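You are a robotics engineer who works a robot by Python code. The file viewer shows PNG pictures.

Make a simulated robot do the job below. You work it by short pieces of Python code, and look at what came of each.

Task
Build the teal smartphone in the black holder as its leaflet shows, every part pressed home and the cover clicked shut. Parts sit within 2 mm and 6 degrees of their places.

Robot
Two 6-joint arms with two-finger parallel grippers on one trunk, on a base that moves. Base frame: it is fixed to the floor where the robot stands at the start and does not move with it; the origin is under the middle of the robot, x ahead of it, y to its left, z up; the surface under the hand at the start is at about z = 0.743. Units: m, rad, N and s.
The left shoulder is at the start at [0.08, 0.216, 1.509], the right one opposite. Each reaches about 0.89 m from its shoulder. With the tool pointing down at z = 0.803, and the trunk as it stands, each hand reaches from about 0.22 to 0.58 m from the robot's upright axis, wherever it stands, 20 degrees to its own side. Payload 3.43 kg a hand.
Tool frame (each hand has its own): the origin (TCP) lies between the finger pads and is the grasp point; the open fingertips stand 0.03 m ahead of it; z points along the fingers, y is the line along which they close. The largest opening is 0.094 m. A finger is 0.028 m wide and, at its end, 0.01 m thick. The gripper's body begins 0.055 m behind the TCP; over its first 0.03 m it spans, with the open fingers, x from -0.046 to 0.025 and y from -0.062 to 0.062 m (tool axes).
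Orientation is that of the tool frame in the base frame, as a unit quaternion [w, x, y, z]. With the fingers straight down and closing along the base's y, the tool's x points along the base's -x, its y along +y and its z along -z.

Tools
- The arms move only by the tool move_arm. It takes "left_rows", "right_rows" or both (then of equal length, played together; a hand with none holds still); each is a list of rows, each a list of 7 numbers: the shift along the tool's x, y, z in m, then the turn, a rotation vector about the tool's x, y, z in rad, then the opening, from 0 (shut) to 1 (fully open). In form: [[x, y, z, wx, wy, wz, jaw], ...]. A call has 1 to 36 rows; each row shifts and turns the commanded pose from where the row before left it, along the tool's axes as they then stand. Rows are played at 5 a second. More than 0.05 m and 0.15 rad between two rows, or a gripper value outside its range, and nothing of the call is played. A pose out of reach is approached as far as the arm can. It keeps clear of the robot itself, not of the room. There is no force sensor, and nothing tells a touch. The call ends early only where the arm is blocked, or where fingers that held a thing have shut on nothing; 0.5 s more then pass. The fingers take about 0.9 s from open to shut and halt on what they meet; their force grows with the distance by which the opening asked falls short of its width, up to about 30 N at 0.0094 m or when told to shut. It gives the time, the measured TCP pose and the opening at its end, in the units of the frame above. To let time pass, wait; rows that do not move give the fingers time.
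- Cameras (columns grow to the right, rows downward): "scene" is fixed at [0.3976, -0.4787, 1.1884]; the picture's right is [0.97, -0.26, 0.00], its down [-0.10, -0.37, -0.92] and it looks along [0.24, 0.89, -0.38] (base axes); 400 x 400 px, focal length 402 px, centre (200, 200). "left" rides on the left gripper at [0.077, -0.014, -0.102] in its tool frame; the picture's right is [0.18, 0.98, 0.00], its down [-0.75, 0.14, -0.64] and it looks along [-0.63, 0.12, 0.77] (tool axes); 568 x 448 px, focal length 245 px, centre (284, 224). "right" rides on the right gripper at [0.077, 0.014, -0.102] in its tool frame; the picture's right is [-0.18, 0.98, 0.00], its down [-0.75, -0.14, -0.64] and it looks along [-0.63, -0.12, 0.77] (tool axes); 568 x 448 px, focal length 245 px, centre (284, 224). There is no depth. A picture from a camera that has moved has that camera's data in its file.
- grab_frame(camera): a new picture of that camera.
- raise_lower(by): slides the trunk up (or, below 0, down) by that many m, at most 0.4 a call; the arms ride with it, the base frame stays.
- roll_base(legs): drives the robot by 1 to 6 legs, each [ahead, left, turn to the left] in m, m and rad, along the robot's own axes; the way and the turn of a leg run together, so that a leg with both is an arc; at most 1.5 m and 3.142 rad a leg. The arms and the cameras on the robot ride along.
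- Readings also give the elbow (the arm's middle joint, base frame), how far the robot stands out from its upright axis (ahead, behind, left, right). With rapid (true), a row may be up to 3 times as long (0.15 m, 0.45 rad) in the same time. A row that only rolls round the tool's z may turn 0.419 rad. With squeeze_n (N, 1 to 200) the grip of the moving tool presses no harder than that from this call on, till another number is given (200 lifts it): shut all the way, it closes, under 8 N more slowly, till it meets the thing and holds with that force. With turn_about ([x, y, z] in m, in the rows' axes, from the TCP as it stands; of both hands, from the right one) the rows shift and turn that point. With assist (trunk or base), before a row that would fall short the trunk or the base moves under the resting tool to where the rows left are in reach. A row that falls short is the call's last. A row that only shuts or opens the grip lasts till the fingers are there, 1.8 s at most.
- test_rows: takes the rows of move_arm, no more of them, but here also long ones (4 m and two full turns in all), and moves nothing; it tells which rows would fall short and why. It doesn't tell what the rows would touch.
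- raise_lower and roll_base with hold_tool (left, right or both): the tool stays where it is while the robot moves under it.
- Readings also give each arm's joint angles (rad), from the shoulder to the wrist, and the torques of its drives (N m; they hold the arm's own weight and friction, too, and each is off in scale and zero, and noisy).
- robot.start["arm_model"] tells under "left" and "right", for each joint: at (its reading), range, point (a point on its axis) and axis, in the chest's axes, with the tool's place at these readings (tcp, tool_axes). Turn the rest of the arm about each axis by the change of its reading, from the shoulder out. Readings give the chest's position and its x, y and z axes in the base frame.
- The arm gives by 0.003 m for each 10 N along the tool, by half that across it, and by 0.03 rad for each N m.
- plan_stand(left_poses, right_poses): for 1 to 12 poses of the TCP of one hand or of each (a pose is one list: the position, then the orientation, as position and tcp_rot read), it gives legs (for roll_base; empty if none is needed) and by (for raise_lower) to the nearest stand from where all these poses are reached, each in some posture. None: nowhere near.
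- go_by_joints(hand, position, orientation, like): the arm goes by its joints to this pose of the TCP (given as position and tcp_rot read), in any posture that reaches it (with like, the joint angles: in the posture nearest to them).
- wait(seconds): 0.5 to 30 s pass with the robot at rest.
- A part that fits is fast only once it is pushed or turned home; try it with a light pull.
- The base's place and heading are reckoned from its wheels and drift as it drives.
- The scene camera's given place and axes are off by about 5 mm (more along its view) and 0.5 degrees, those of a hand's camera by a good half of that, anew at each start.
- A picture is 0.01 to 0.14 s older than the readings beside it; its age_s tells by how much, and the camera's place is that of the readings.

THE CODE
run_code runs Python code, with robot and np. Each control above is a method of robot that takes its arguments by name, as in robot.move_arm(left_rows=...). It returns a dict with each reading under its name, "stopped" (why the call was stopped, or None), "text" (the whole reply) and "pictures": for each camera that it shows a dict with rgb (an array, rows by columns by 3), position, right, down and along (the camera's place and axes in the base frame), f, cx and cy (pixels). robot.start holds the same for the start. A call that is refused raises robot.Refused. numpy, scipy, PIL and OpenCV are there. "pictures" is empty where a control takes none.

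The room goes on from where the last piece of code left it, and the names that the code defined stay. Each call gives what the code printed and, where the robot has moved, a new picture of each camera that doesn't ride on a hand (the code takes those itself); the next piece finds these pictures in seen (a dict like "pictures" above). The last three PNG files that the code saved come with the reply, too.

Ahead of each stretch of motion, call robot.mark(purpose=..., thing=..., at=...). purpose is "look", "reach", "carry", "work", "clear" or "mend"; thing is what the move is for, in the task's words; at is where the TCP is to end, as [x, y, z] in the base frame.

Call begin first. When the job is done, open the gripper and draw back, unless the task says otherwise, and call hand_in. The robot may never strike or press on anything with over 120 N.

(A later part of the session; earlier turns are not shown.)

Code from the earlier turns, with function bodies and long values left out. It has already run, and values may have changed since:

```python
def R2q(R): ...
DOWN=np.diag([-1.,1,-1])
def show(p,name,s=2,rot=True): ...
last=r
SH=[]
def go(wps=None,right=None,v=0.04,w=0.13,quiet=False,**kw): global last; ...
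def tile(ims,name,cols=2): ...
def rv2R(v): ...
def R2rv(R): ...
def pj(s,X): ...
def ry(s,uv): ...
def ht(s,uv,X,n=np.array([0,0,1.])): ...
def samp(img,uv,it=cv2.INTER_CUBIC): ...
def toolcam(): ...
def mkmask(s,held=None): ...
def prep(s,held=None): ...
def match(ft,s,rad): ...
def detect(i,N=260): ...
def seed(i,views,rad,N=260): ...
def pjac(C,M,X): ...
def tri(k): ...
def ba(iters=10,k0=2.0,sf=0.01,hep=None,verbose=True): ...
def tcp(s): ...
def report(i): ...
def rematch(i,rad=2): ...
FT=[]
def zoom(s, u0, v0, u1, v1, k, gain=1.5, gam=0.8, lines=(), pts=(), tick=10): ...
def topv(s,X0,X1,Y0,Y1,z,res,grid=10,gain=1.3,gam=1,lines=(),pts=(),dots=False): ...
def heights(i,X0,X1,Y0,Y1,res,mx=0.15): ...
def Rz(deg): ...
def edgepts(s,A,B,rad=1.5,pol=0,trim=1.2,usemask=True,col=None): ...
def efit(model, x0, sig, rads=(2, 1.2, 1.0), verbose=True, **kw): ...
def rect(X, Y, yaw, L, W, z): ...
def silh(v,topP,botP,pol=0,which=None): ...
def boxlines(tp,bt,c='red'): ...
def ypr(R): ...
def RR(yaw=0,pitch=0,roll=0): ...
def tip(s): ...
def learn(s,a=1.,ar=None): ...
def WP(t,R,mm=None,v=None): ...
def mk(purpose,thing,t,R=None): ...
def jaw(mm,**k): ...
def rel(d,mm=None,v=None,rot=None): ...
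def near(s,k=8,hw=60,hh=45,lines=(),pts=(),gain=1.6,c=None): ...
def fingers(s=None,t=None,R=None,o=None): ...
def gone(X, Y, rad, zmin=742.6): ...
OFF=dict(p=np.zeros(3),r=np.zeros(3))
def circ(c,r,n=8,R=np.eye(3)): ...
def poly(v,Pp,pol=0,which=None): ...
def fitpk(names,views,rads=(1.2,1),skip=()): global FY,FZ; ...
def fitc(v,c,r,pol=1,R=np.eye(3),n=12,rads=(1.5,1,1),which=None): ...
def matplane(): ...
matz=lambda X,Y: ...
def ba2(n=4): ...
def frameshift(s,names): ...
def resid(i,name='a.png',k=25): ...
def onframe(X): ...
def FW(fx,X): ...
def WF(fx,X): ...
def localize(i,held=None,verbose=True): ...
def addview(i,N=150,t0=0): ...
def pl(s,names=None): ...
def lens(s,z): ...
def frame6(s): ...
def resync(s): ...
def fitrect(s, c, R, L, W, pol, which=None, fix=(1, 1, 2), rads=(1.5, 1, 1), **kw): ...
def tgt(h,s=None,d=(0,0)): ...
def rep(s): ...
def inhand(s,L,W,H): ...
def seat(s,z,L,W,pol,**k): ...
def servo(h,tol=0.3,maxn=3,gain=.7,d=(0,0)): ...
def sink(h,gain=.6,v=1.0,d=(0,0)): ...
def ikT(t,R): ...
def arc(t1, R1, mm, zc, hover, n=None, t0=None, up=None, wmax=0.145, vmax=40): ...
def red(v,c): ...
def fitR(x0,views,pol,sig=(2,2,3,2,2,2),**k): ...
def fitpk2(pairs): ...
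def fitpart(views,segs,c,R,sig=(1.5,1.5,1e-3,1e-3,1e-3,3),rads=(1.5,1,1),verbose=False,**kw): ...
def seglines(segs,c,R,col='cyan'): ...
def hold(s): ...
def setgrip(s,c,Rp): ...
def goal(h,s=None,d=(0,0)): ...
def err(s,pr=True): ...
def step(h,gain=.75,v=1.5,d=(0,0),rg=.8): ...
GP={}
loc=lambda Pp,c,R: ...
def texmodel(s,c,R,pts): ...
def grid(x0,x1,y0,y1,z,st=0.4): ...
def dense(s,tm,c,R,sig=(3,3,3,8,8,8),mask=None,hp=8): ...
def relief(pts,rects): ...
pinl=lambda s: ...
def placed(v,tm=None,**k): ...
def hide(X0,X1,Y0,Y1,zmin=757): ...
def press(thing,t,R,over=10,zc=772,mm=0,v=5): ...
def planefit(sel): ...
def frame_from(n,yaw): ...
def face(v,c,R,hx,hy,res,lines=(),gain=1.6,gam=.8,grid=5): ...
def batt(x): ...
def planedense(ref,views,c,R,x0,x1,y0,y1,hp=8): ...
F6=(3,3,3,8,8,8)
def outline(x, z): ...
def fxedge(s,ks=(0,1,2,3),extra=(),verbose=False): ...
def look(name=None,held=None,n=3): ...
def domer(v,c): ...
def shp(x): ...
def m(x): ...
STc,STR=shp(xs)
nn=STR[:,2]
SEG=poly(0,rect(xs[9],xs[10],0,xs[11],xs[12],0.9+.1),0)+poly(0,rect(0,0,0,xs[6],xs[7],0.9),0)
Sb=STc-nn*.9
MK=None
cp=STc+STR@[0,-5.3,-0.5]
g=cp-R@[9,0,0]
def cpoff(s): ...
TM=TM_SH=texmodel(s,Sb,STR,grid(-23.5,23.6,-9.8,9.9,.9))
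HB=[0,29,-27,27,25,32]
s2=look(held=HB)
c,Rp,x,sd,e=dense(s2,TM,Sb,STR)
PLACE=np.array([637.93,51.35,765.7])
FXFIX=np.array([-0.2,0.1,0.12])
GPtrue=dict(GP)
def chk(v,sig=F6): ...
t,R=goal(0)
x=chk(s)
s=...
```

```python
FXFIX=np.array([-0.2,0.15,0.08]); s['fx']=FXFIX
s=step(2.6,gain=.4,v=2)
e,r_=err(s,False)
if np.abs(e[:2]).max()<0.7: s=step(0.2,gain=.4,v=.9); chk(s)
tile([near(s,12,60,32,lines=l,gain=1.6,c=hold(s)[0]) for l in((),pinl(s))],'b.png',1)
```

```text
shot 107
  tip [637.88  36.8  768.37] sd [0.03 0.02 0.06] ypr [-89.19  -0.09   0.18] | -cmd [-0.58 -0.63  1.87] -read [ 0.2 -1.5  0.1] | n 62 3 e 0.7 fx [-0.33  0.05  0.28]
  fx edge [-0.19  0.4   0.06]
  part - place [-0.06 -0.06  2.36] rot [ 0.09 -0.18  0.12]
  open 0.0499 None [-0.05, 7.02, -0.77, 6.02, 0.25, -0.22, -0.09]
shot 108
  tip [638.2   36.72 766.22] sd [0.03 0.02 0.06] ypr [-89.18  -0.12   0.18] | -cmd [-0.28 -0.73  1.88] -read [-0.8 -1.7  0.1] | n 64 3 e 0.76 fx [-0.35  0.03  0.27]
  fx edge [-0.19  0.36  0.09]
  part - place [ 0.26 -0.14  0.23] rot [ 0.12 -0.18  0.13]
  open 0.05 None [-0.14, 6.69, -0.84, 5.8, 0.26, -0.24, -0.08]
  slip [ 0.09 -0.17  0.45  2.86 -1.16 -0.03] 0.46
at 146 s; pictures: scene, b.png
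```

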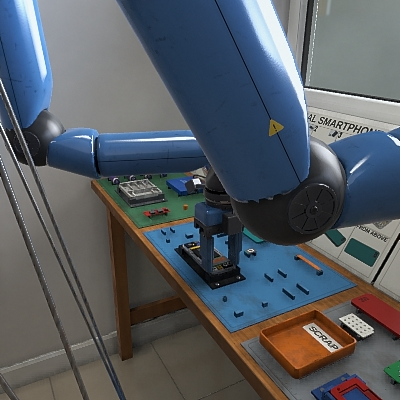

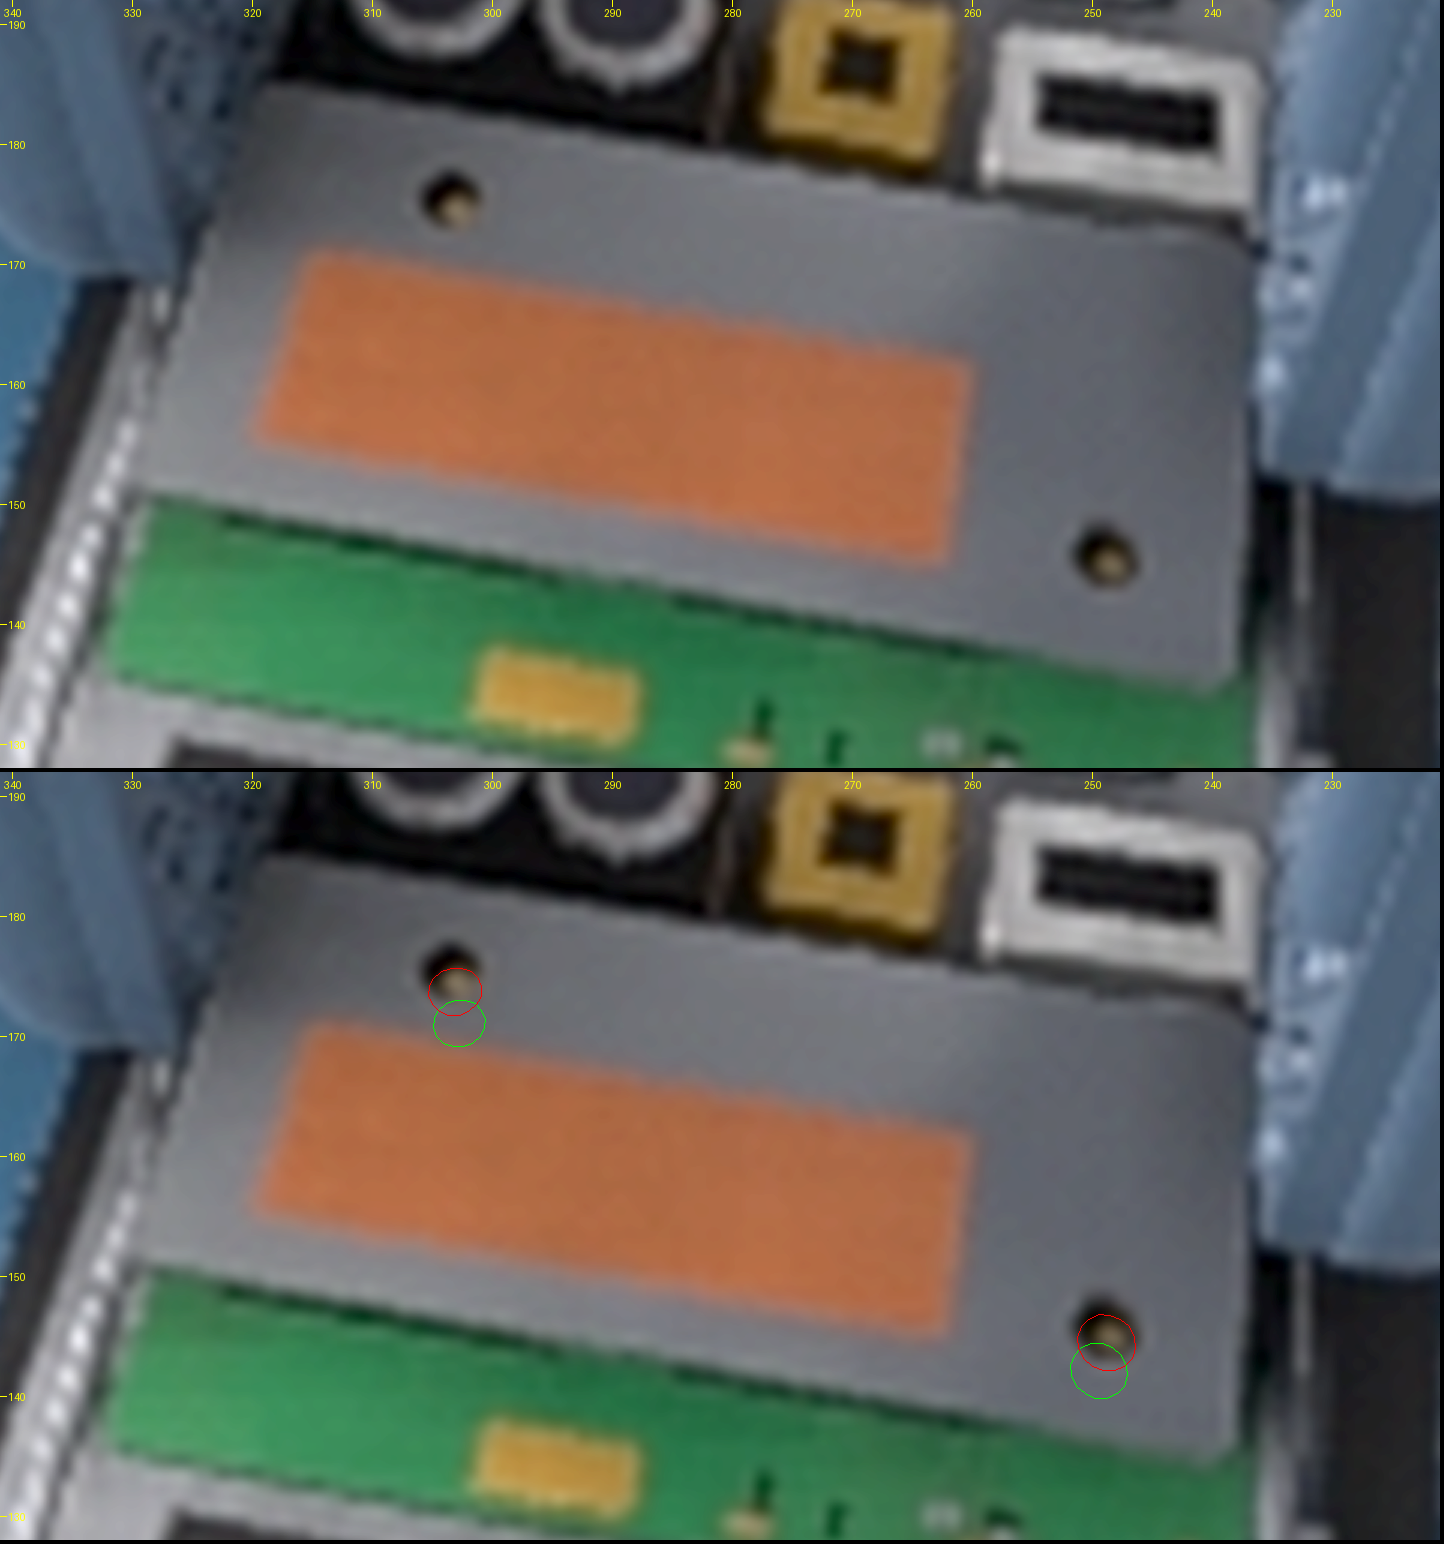

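```python
go([rel([-0.1,0.1,0]),(None,None,55/94)],quiet=True); s=look(held=HB); placed(s); placed(s,sig=(3,.3,3,3,3,.5))
im1=near(s,12,60,32,lines=pinl(s),gain=1.6,c=FW(s['fx'],PLACE))
OFF['p']=np.array([-0.5,-0.4,1.8])
s=press('shield',[635.6,54.5,767.2],RR(-89.3),zc=772,mm=6,over=10)
tile([im1,near(s,12,60,32,lines=pinl(s),gain=1.6,c=FW(s['fx'],PLACE))],'b.png',1)
tile([topv(v,805,838,-68,28,753,0.065,5,gain=1.5) for v in(3,63,64)],'a.png',1)
tile([zoom(SH[v],*(pj(SH[v],[821,y,750])-[25,17]),*(pj(SH[v],[821,y,750])+[25,17]),10,gain=2,gam=.7) for v,y in((3,16),(43,16),(63,16),(66,16),(93,16),(106,16),(93,-54),(63,-54),(82,-54))],'c.png',3)
```

```text
shot 109
  tip [638.01  37.01 765.76] sd [0.03 0.02 0.05] ypr [-89.18  -0.13   0.13] | -cmd [-0.37 -0.53  1.43] -read [-0.7 -1.7  0.1] | n 61 3 e 0.66 fx [-0.35 -0.01  0.16]
  fx edge [-0.18  0.25  0.03]
  placed off [ 0.27 -0.25  0.24  0.23 -4.41  2.71] sd [0.03 0.12 0.26 0.68 1.07 0.47] 0.38
  placed off [ 0.22  0.07  0.97  0.49 -0.17  0.82] sd [0.03 0.14 0.29 0.66 0.73 0.31] 0.38
shot 110
  tip [635.47  54.15 767.18] sd [0.03 0.02 0.05] ypr [-89.16  -0.11   0.36] | -cmd [-0.63 -0.75 11.78] -read [-0.8 -1.2  0.2] | n 75 6 e 0.73 fx [-0.13 -0.08  0.09]
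  fx edge [-0.07  0.15  0.13]
  torque [-0.5 -6.9  0.1 -6.7  0.4  0.9 -0. ] None 0.0058
at 149 s; pictures: scene, b.png, a.png, c.png
```

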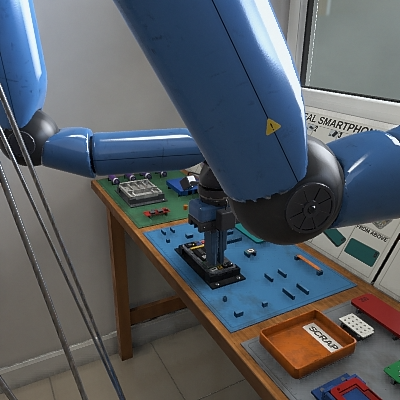

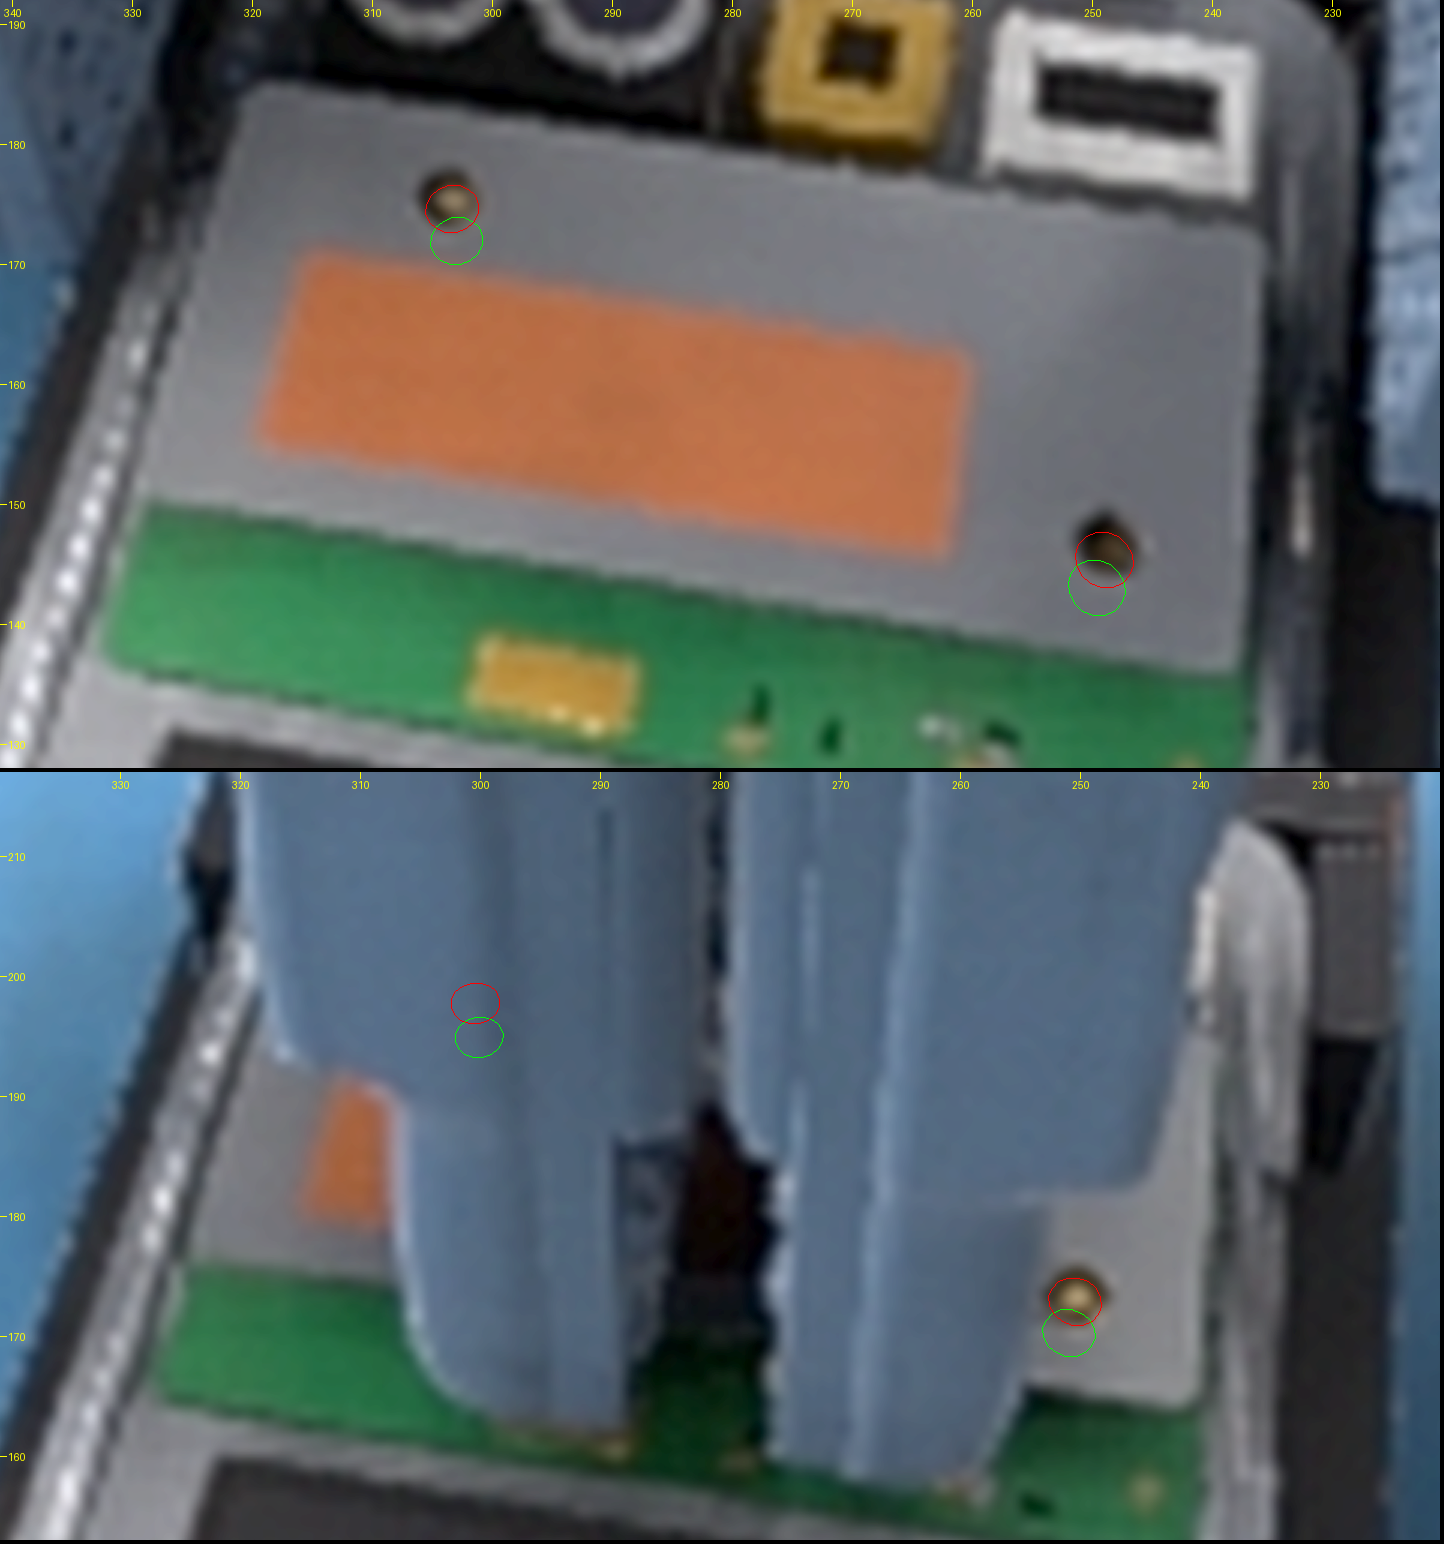

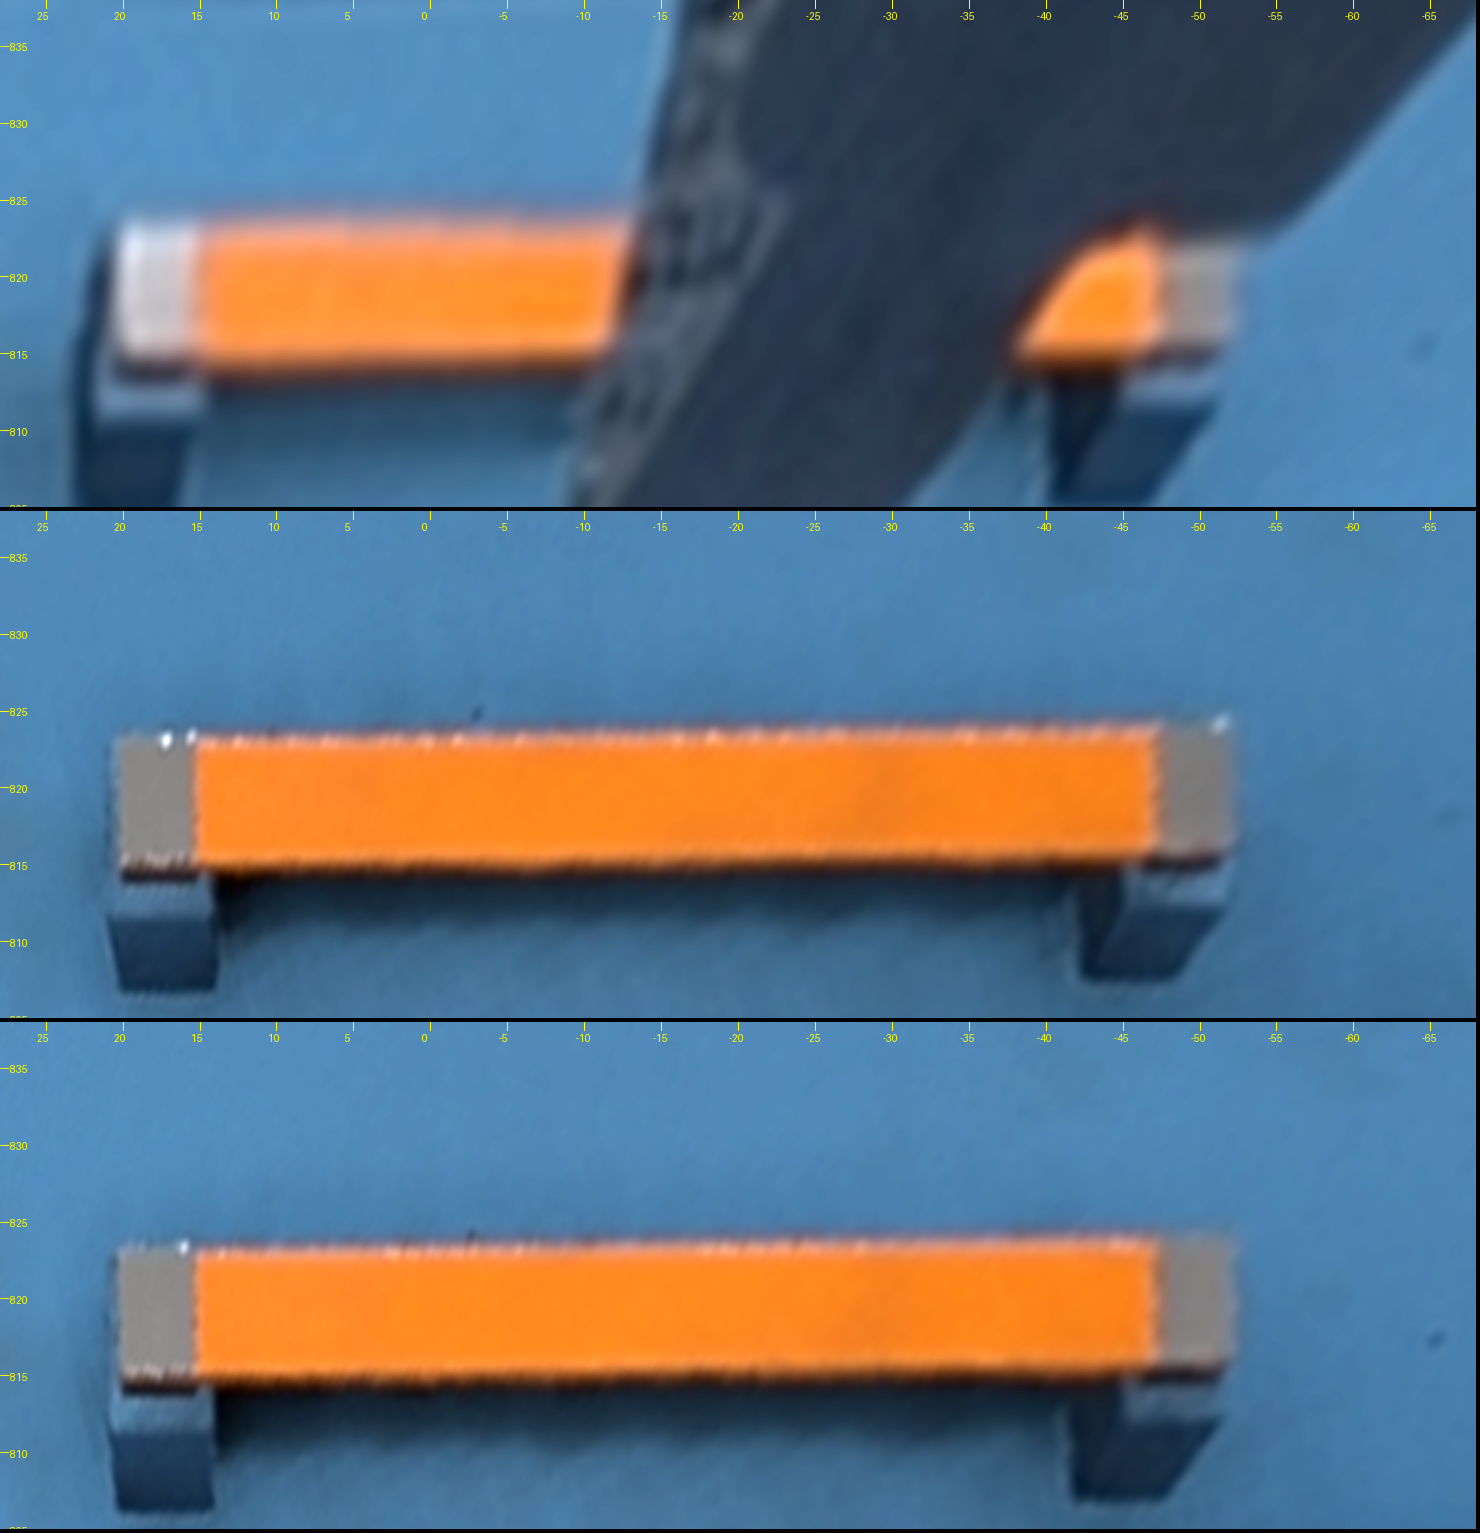

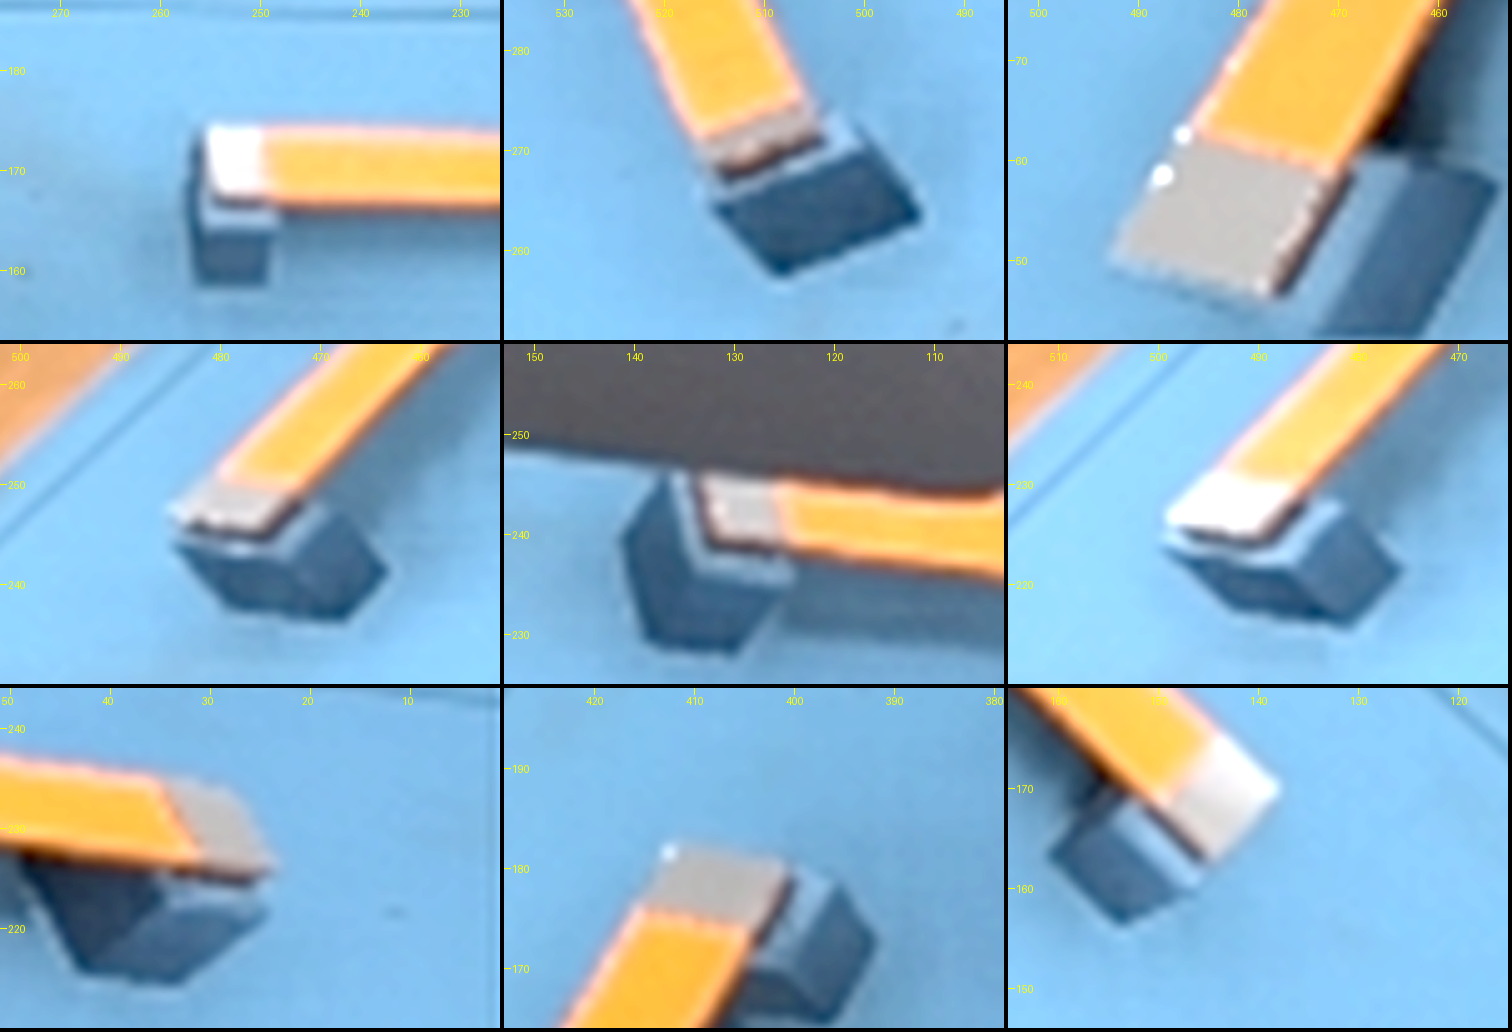

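```python
print(len(SH)); 
show(SH[-1],'a.png',2)
# which views see the flex
Pf=np.array([819.4,-15.9,753.])
for i,s in enumerate(SH):
    try:
        u=pj(s,Pf); d=np.linalg.norm(Pf-s['C'])
        if 20<u[0]<548 and 20<u[1]<428: print(i,s.get('name'),u.round(0),round(d),s['C'].round(0))
    except Exception as e: pass
print(ikT([819.4,-15.9,752],RR(-89.3)), ikT([642.4,100,767],RR(-89.3)), ikT([819.4,-15.9,752],RR(90)))
import os; print(os.listdir('.'))
```

```text
111
3 None [217. 170.] 249 [658.  56. 928.]
4 None [243. 269.] 307 [585.  33. 945.]
5 None [227. 306.] 352 [585. 174. 935.]
6 None [297. 321.] 382 [660. 280. 936.]
7 None [291. 360.] 374 [720. 319. 888.]
8 None [290. 371.] 371 [721. 320. 875.]
9 None [291. 371.] 371 [721. 321. 875.]
10 None [204. 303.] 285 [578.  21. 899.]
11 None [204. 304.] 286 [575.  22. 898.]
12 None [205. 304.] 286 [575.  22. 897.]
13 None [205. 304.] 287 [574.  22. 897.]
14 None [205. 304.] 287 [574.  22. 897.]
15 None [207. 300.] 290 [574.  21. 903.]
16 None [206. 304.] 287 [576.  21. 899.]
17 None [206. 304.] 287 [575.  20. 899.]
18 None [206. 304.] 287 [575.  20. 899.]
19 None [204. 305.] 285 [577.  20. 898.]
20 None [204. 305.] 285 [577.  20. 898.]
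21 None [204. 303.] 287 [576.  21. 900.]
22 None [204. 302.] 287 [575.  21. 898.]
23 None [264. 339.] 332 [519. -50. 892.]
24 None [263. 345.] 328 [520. -49. 884.]
25 None [263. 346.] 328 [521. -49. 884.]
26 None [204. 316.] 308 [550.  21. 898.]
27 None [204. 317.] 307 [551.  20. 897.]
28 None [204. 318.] 306 [551.  20. 895.]
29 None [204. 318.] 306 [551.  20. 895.]
30 None [205. 318.] 306 [551.  22. 895.]
31 None [205. 317.] 307 [550.  22. 896.]
32 None [205. 320.] 306 [551.  21. 896.]
33 None [205. 319.] 307 [551.  21. 896.]
34 None [205. 318.] 307 [551.  21. 898.]
35 None [205. 315.] 308 [550.  23. 898.]
36 None [205. 316.] 308 [550.  22. 898.]
37 None [205. 318.] 307 [550.  22. 895.]
38 None [205. 318.] 307 [550.  22. 895.]
39 None [205. 317.] 307 [550.  22. 897.]
40 None [205. 318.] 308 [550.  22. 896.]
41 None [205. 318.] 307 [550.  22. 895.]
42 None [205. 315.] 309 [548.  22. 895.]
43 None [518. 289.] 316 [781. 269. 885.]
44 None [528. 301.] 310 [781. 266. 875.]
45 None [527. 301.] 310 [782. 266. 875.]
46 None [206. 321.] 318 [539.  20. 899.]
47 None [205. 322.] 317 [540.  21. 898.]
48 None [204. 324.] 317 [539.  22. 896.]
49 None [204. 324.] 317 [539.  21. 896.]
50 None [204. 323.] 316 [540.  21. 896.]
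51 None [ 30. 313.] 387 [532. 202. 893.]
52 None [ 25. 320.] 385 [530. 202. 883.]
53 None [ 25. 320.] 384 [531. 201. 884.]
54 None [ 25. 320.] 385 [530. 202. 884.]
55 None [ 26. 318.] 385 [531. 202. 886.]
56 None [ 93. 284.] 311 [586. 129. 899.]
57 None [ 91. 287.] 310 [586. 129. 897.]
58 None [ 91. 287.] 311 [585. 129. 897.]
59 None [ 92. 285.] 310 [586. 129. 897.]
60 None [ 91. 288.] 309 [586. 128. 895.]
61 None [ 91. 288.] 309 [586. 128. 895.]
62 None [ 94. 276.] 306 [587. 127. 891.]
63 None [439. 126.] 172 [723.   9. 894.]
64 None [448. 139.] 162 [724.  12. 881.]
65 None [448. 139.] 161 [725.  12. 880.]
66 None [454. 273.] 285 [626. 133. 900.]
67 None [455. 274.] 283 [627. 132. 898.]
68 None [456. 276.] 281 [628. 132. 895.]
69 None [455. 277.] 282 [628. 133. 895.]
70 None [457. 276.] 284 [624. 132. 895.]
71 None [271. 328.] 273 [578. -50. 877.]
72 None [270. 333.] 272 [577. -50. 873.]
73 None [270. 333.] 272 [577. -50. 873.]
74 None [270. 333.] 273 [577. -49. 873.]
75 None [270. 330.] 274 [577. -50. 876.]
76 None [104. 302.] 337 [553. 129. 901.]
77 None [103. 302.] 335 [554. 128. 900.]
78 None [102. 304.] 336 [554. 129. 898.]
79 None [100. 306.] 334 [554. 129. 896.]
80 None [100. 307.] 334 [554. 129. 895.]
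81 None [108. 277.] 330 [555. 128. 888.]
82 None [181. 205.] 197 [693. -18. 904.]
83 None [172. 216.] 187 [692. -20. 890.]
84 None [172. 216.] 187 [692. -20. 890.]
85 None [172. 215.] 188 [692. -20. 890.]
86 None [174. 212.] 191 [691. -19. 894.]
93 None [ 80. 237.] 234 [669. 105. 885.]
94 None [ 71. 250.] 228 [668. 105. 873.]
95 None [ 71. 250.] 228 [668. 105. 874.]
96 None [105. 306.] 344 [545. 127. 901.]
97 None [103. 309.] 343 [544. 128. 898.]
98 None [103. 310.] 342 [544. 128. 897.]
99 None [103. 310.] 342 [544. 128. 897.]
100 None [102. 311.] 341 [545. 128. 896.]
101 None [103. 309.] 343 [544. 128. 897.]
102 None [216. 317.] 403 [606. 304. 875.]
103 None [215. 327.] 395 [609. 298. 868.]
104 None [214. 327.] 395 [610. 298. 869.]
105 None [215. 325.] 397 [610. 299. 872.]
106 None [466. 256.] 276 [626. 112. 903.]
107 None [468. 260.] 274 [626. 112. 899.]
108 None [469. 261.] 272 [627. 112. 896.]
109 None [470. 262.] 272 [627. 112. 896.]
110 None [458. 273.] 283 [623. 129. 897.]
(array([-0.38,  0.57,  0.  ,  0.74,  0.  , -1.31, -1.18]), np.float64(0.0), np.float64(0.7)) (array([-0.25, -0.1 ,  0.  ,  1.71,  0.  , -1.61, -1.32]), np.float64(0.0), np.float64(0.39)) (array([-0.38,  0.57,  0.  ,  0.74,  0.  , -1.31,  1.95]), np.float64(0.0), np.float64(0.7))
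['now.json', 'vis5.py', '.link', 'vis4.py', 'left0.png', 'o_scene.png', '.new', 'a.png', '.mark', 'o_left.png', 'c.png', '.shown', 'vis3.py', 'vis.py', 'vis6.py', 'vis2.py', 'right0.png', 'scene0.png', 'printed.txt', 'pics', 'o_right.png', 'b.png']
at 149 s; pictures: a.png
```

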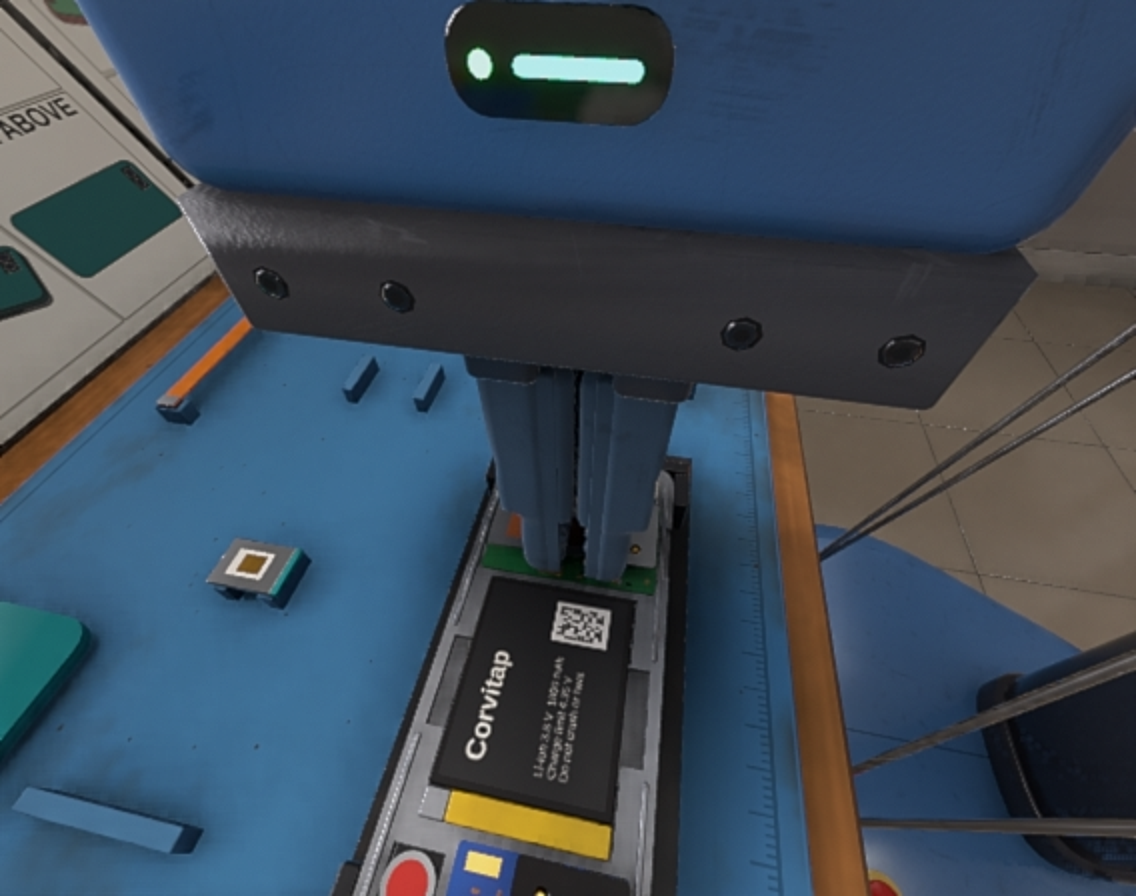

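```python
print(os.listdir('pics')[:10], len(os.listdir('pics')))
show(SH[3],'a.png',2); show(SH[87],'b.png',2)
p=robot.grab_frame(camera='right')['pictures']['right']; show(p,'c.png',2)
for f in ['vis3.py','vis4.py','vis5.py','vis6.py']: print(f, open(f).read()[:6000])
```

```text
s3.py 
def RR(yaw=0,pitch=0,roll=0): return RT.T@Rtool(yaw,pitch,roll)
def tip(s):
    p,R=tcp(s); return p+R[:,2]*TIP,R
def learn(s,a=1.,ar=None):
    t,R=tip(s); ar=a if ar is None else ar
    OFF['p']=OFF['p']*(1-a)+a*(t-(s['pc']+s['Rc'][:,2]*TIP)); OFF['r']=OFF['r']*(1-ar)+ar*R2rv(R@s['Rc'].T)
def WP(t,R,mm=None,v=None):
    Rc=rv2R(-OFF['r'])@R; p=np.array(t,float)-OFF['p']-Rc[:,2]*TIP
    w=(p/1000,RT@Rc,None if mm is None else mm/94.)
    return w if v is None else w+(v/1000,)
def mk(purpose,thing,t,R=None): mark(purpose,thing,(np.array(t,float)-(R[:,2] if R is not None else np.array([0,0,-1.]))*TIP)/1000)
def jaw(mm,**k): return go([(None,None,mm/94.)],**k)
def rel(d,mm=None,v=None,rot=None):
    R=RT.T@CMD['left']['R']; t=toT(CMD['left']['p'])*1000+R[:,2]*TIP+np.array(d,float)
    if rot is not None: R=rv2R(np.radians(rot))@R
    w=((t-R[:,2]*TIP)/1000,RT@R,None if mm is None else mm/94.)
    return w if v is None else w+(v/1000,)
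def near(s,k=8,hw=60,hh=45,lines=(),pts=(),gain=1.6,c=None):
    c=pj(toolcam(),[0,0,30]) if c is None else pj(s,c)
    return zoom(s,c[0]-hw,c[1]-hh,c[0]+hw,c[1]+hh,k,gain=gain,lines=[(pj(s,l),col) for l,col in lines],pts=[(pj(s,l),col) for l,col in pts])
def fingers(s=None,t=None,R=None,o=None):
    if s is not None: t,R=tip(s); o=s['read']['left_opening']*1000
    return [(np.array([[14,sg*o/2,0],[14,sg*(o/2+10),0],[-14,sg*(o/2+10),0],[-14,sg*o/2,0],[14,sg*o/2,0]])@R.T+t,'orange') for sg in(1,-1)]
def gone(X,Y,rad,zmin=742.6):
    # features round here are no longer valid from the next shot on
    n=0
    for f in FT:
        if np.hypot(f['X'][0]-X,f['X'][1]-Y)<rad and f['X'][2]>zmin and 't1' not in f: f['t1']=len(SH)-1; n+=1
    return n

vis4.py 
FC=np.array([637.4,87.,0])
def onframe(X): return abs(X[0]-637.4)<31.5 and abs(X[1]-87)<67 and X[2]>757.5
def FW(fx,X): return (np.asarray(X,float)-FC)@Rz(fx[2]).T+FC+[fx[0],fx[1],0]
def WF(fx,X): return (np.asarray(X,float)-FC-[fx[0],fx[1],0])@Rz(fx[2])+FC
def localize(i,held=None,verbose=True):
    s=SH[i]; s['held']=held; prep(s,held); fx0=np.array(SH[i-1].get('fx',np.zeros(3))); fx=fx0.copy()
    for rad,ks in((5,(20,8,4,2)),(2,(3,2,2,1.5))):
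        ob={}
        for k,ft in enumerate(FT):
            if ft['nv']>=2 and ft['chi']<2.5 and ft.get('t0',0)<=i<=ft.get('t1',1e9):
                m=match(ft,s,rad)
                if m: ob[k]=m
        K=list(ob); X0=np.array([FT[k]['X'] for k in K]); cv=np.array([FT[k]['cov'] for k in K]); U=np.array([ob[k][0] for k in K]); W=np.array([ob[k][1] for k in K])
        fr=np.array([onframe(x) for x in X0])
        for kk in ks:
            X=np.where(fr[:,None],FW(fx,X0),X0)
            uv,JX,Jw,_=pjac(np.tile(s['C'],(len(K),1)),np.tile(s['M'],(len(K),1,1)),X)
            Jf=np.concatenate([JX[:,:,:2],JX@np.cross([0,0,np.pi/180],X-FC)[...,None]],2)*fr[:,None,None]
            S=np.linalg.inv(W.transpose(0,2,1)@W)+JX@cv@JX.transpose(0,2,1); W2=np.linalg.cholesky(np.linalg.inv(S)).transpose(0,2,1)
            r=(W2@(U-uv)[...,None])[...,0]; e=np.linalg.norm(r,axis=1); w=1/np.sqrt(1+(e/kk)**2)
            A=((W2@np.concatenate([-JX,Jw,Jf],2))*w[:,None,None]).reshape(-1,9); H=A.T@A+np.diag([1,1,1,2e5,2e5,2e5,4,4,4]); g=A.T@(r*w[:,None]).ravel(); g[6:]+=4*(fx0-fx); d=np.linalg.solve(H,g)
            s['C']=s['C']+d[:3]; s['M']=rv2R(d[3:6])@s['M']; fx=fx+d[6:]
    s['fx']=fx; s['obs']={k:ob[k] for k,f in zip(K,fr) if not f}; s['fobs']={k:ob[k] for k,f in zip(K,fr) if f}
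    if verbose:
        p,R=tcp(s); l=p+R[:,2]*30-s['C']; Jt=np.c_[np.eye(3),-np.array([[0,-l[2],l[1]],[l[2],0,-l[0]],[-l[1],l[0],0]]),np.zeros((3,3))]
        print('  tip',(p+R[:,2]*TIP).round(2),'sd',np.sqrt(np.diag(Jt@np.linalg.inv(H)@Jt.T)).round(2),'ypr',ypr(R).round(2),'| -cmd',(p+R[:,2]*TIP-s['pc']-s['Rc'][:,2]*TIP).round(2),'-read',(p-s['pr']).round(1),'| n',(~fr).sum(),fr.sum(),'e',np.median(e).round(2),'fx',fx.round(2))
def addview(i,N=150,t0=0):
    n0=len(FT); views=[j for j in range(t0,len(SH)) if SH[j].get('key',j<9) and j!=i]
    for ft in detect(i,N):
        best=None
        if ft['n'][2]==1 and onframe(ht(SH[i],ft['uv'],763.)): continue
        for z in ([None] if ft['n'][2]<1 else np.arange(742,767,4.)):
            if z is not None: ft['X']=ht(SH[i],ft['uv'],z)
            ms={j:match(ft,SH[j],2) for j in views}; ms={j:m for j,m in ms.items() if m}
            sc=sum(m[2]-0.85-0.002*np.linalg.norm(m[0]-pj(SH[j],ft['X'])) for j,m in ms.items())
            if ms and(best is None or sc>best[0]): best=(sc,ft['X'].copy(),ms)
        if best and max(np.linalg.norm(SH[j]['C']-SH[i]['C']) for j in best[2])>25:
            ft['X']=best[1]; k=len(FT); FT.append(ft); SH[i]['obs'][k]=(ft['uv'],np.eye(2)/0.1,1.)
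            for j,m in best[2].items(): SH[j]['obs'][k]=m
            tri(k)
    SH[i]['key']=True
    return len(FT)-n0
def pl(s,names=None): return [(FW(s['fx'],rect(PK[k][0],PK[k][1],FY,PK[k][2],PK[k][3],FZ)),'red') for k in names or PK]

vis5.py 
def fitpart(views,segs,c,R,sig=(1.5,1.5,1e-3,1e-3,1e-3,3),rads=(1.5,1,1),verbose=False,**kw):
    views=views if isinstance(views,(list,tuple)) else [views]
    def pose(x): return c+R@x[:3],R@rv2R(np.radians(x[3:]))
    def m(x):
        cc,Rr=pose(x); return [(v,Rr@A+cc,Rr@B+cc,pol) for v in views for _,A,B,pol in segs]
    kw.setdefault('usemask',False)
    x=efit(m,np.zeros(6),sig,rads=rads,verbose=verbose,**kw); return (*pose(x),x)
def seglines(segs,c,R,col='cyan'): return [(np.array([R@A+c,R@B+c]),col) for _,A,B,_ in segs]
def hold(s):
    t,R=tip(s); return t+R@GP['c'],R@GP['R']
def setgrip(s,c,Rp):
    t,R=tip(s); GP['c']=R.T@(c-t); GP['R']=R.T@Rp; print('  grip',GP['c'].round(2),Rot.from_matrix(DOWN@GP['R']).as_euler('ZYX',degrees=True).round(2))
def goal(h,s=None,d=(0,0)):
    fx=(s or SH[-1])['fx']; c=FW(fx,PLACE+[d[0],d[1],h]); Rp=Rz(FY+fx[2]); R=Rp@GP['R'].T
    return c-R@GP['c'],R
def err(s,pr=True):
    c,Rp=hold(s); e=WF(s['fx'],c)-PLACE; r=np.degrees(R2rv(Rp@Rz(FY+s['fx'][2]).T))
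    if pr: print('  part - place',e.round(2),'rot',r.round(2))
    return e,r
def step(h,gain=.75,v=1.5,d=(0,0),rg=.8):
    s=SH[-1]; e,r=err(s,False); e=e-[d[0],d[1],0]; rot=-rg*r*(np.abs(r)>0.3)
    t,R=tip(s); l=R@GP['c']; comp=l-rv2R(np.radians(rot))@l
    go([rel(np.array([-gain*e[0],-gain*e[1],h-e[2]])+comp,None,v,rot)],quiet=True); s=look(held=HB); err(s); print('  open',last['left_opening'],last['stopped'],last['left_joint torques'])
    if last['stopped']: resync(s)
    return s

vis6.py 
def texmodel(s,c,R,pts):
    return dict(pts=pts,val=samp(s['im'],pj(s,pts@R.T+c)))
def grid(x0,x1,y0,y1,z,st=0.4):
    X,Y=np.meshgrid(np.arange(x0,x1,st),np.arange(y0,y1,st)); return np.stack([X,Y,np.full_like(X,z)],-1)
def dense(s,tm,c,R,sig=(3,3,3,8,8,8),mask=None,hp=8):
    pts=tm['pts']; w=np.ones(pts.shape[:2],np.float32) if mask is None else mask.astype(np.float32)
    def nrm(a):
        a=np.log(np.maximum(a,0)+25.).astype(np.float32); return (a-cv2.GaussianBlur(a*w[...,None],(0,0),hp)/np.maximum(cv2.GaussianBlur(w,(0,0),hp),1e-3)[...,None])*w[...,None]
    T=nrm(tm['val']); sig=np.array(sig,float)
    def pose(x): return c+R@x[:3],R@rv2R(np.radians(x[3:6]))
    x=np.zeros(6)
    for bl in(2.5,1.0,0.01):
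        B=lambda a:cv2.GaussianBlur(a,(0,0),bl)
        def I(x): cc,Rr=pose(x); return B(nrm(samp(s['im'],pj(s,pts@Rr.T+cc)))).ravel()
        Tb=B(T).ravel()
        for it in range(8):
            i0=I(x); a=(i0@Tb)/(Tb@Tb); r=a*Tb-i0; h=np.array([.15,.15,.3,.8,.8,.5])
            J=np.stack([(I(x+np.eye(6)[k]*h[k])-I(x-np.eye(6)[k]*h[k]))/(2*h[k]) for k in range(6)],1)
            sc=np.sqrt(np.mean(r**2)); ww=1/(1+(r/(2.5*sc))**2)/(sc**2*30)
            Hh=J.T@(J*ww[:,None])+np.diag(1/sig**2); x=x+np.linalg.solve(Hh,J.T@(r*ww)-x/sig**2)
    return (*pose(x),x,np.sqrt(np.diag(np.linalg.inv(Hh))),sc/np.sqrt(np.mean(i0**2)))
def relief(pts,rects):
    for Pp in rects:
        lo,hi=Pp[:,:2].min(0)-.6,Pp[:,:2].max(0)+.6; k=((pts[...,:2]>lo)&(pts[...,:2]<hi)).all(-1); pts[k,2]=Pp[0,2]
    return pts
at 149 s; pictures: a.png, b.png, c.png
```

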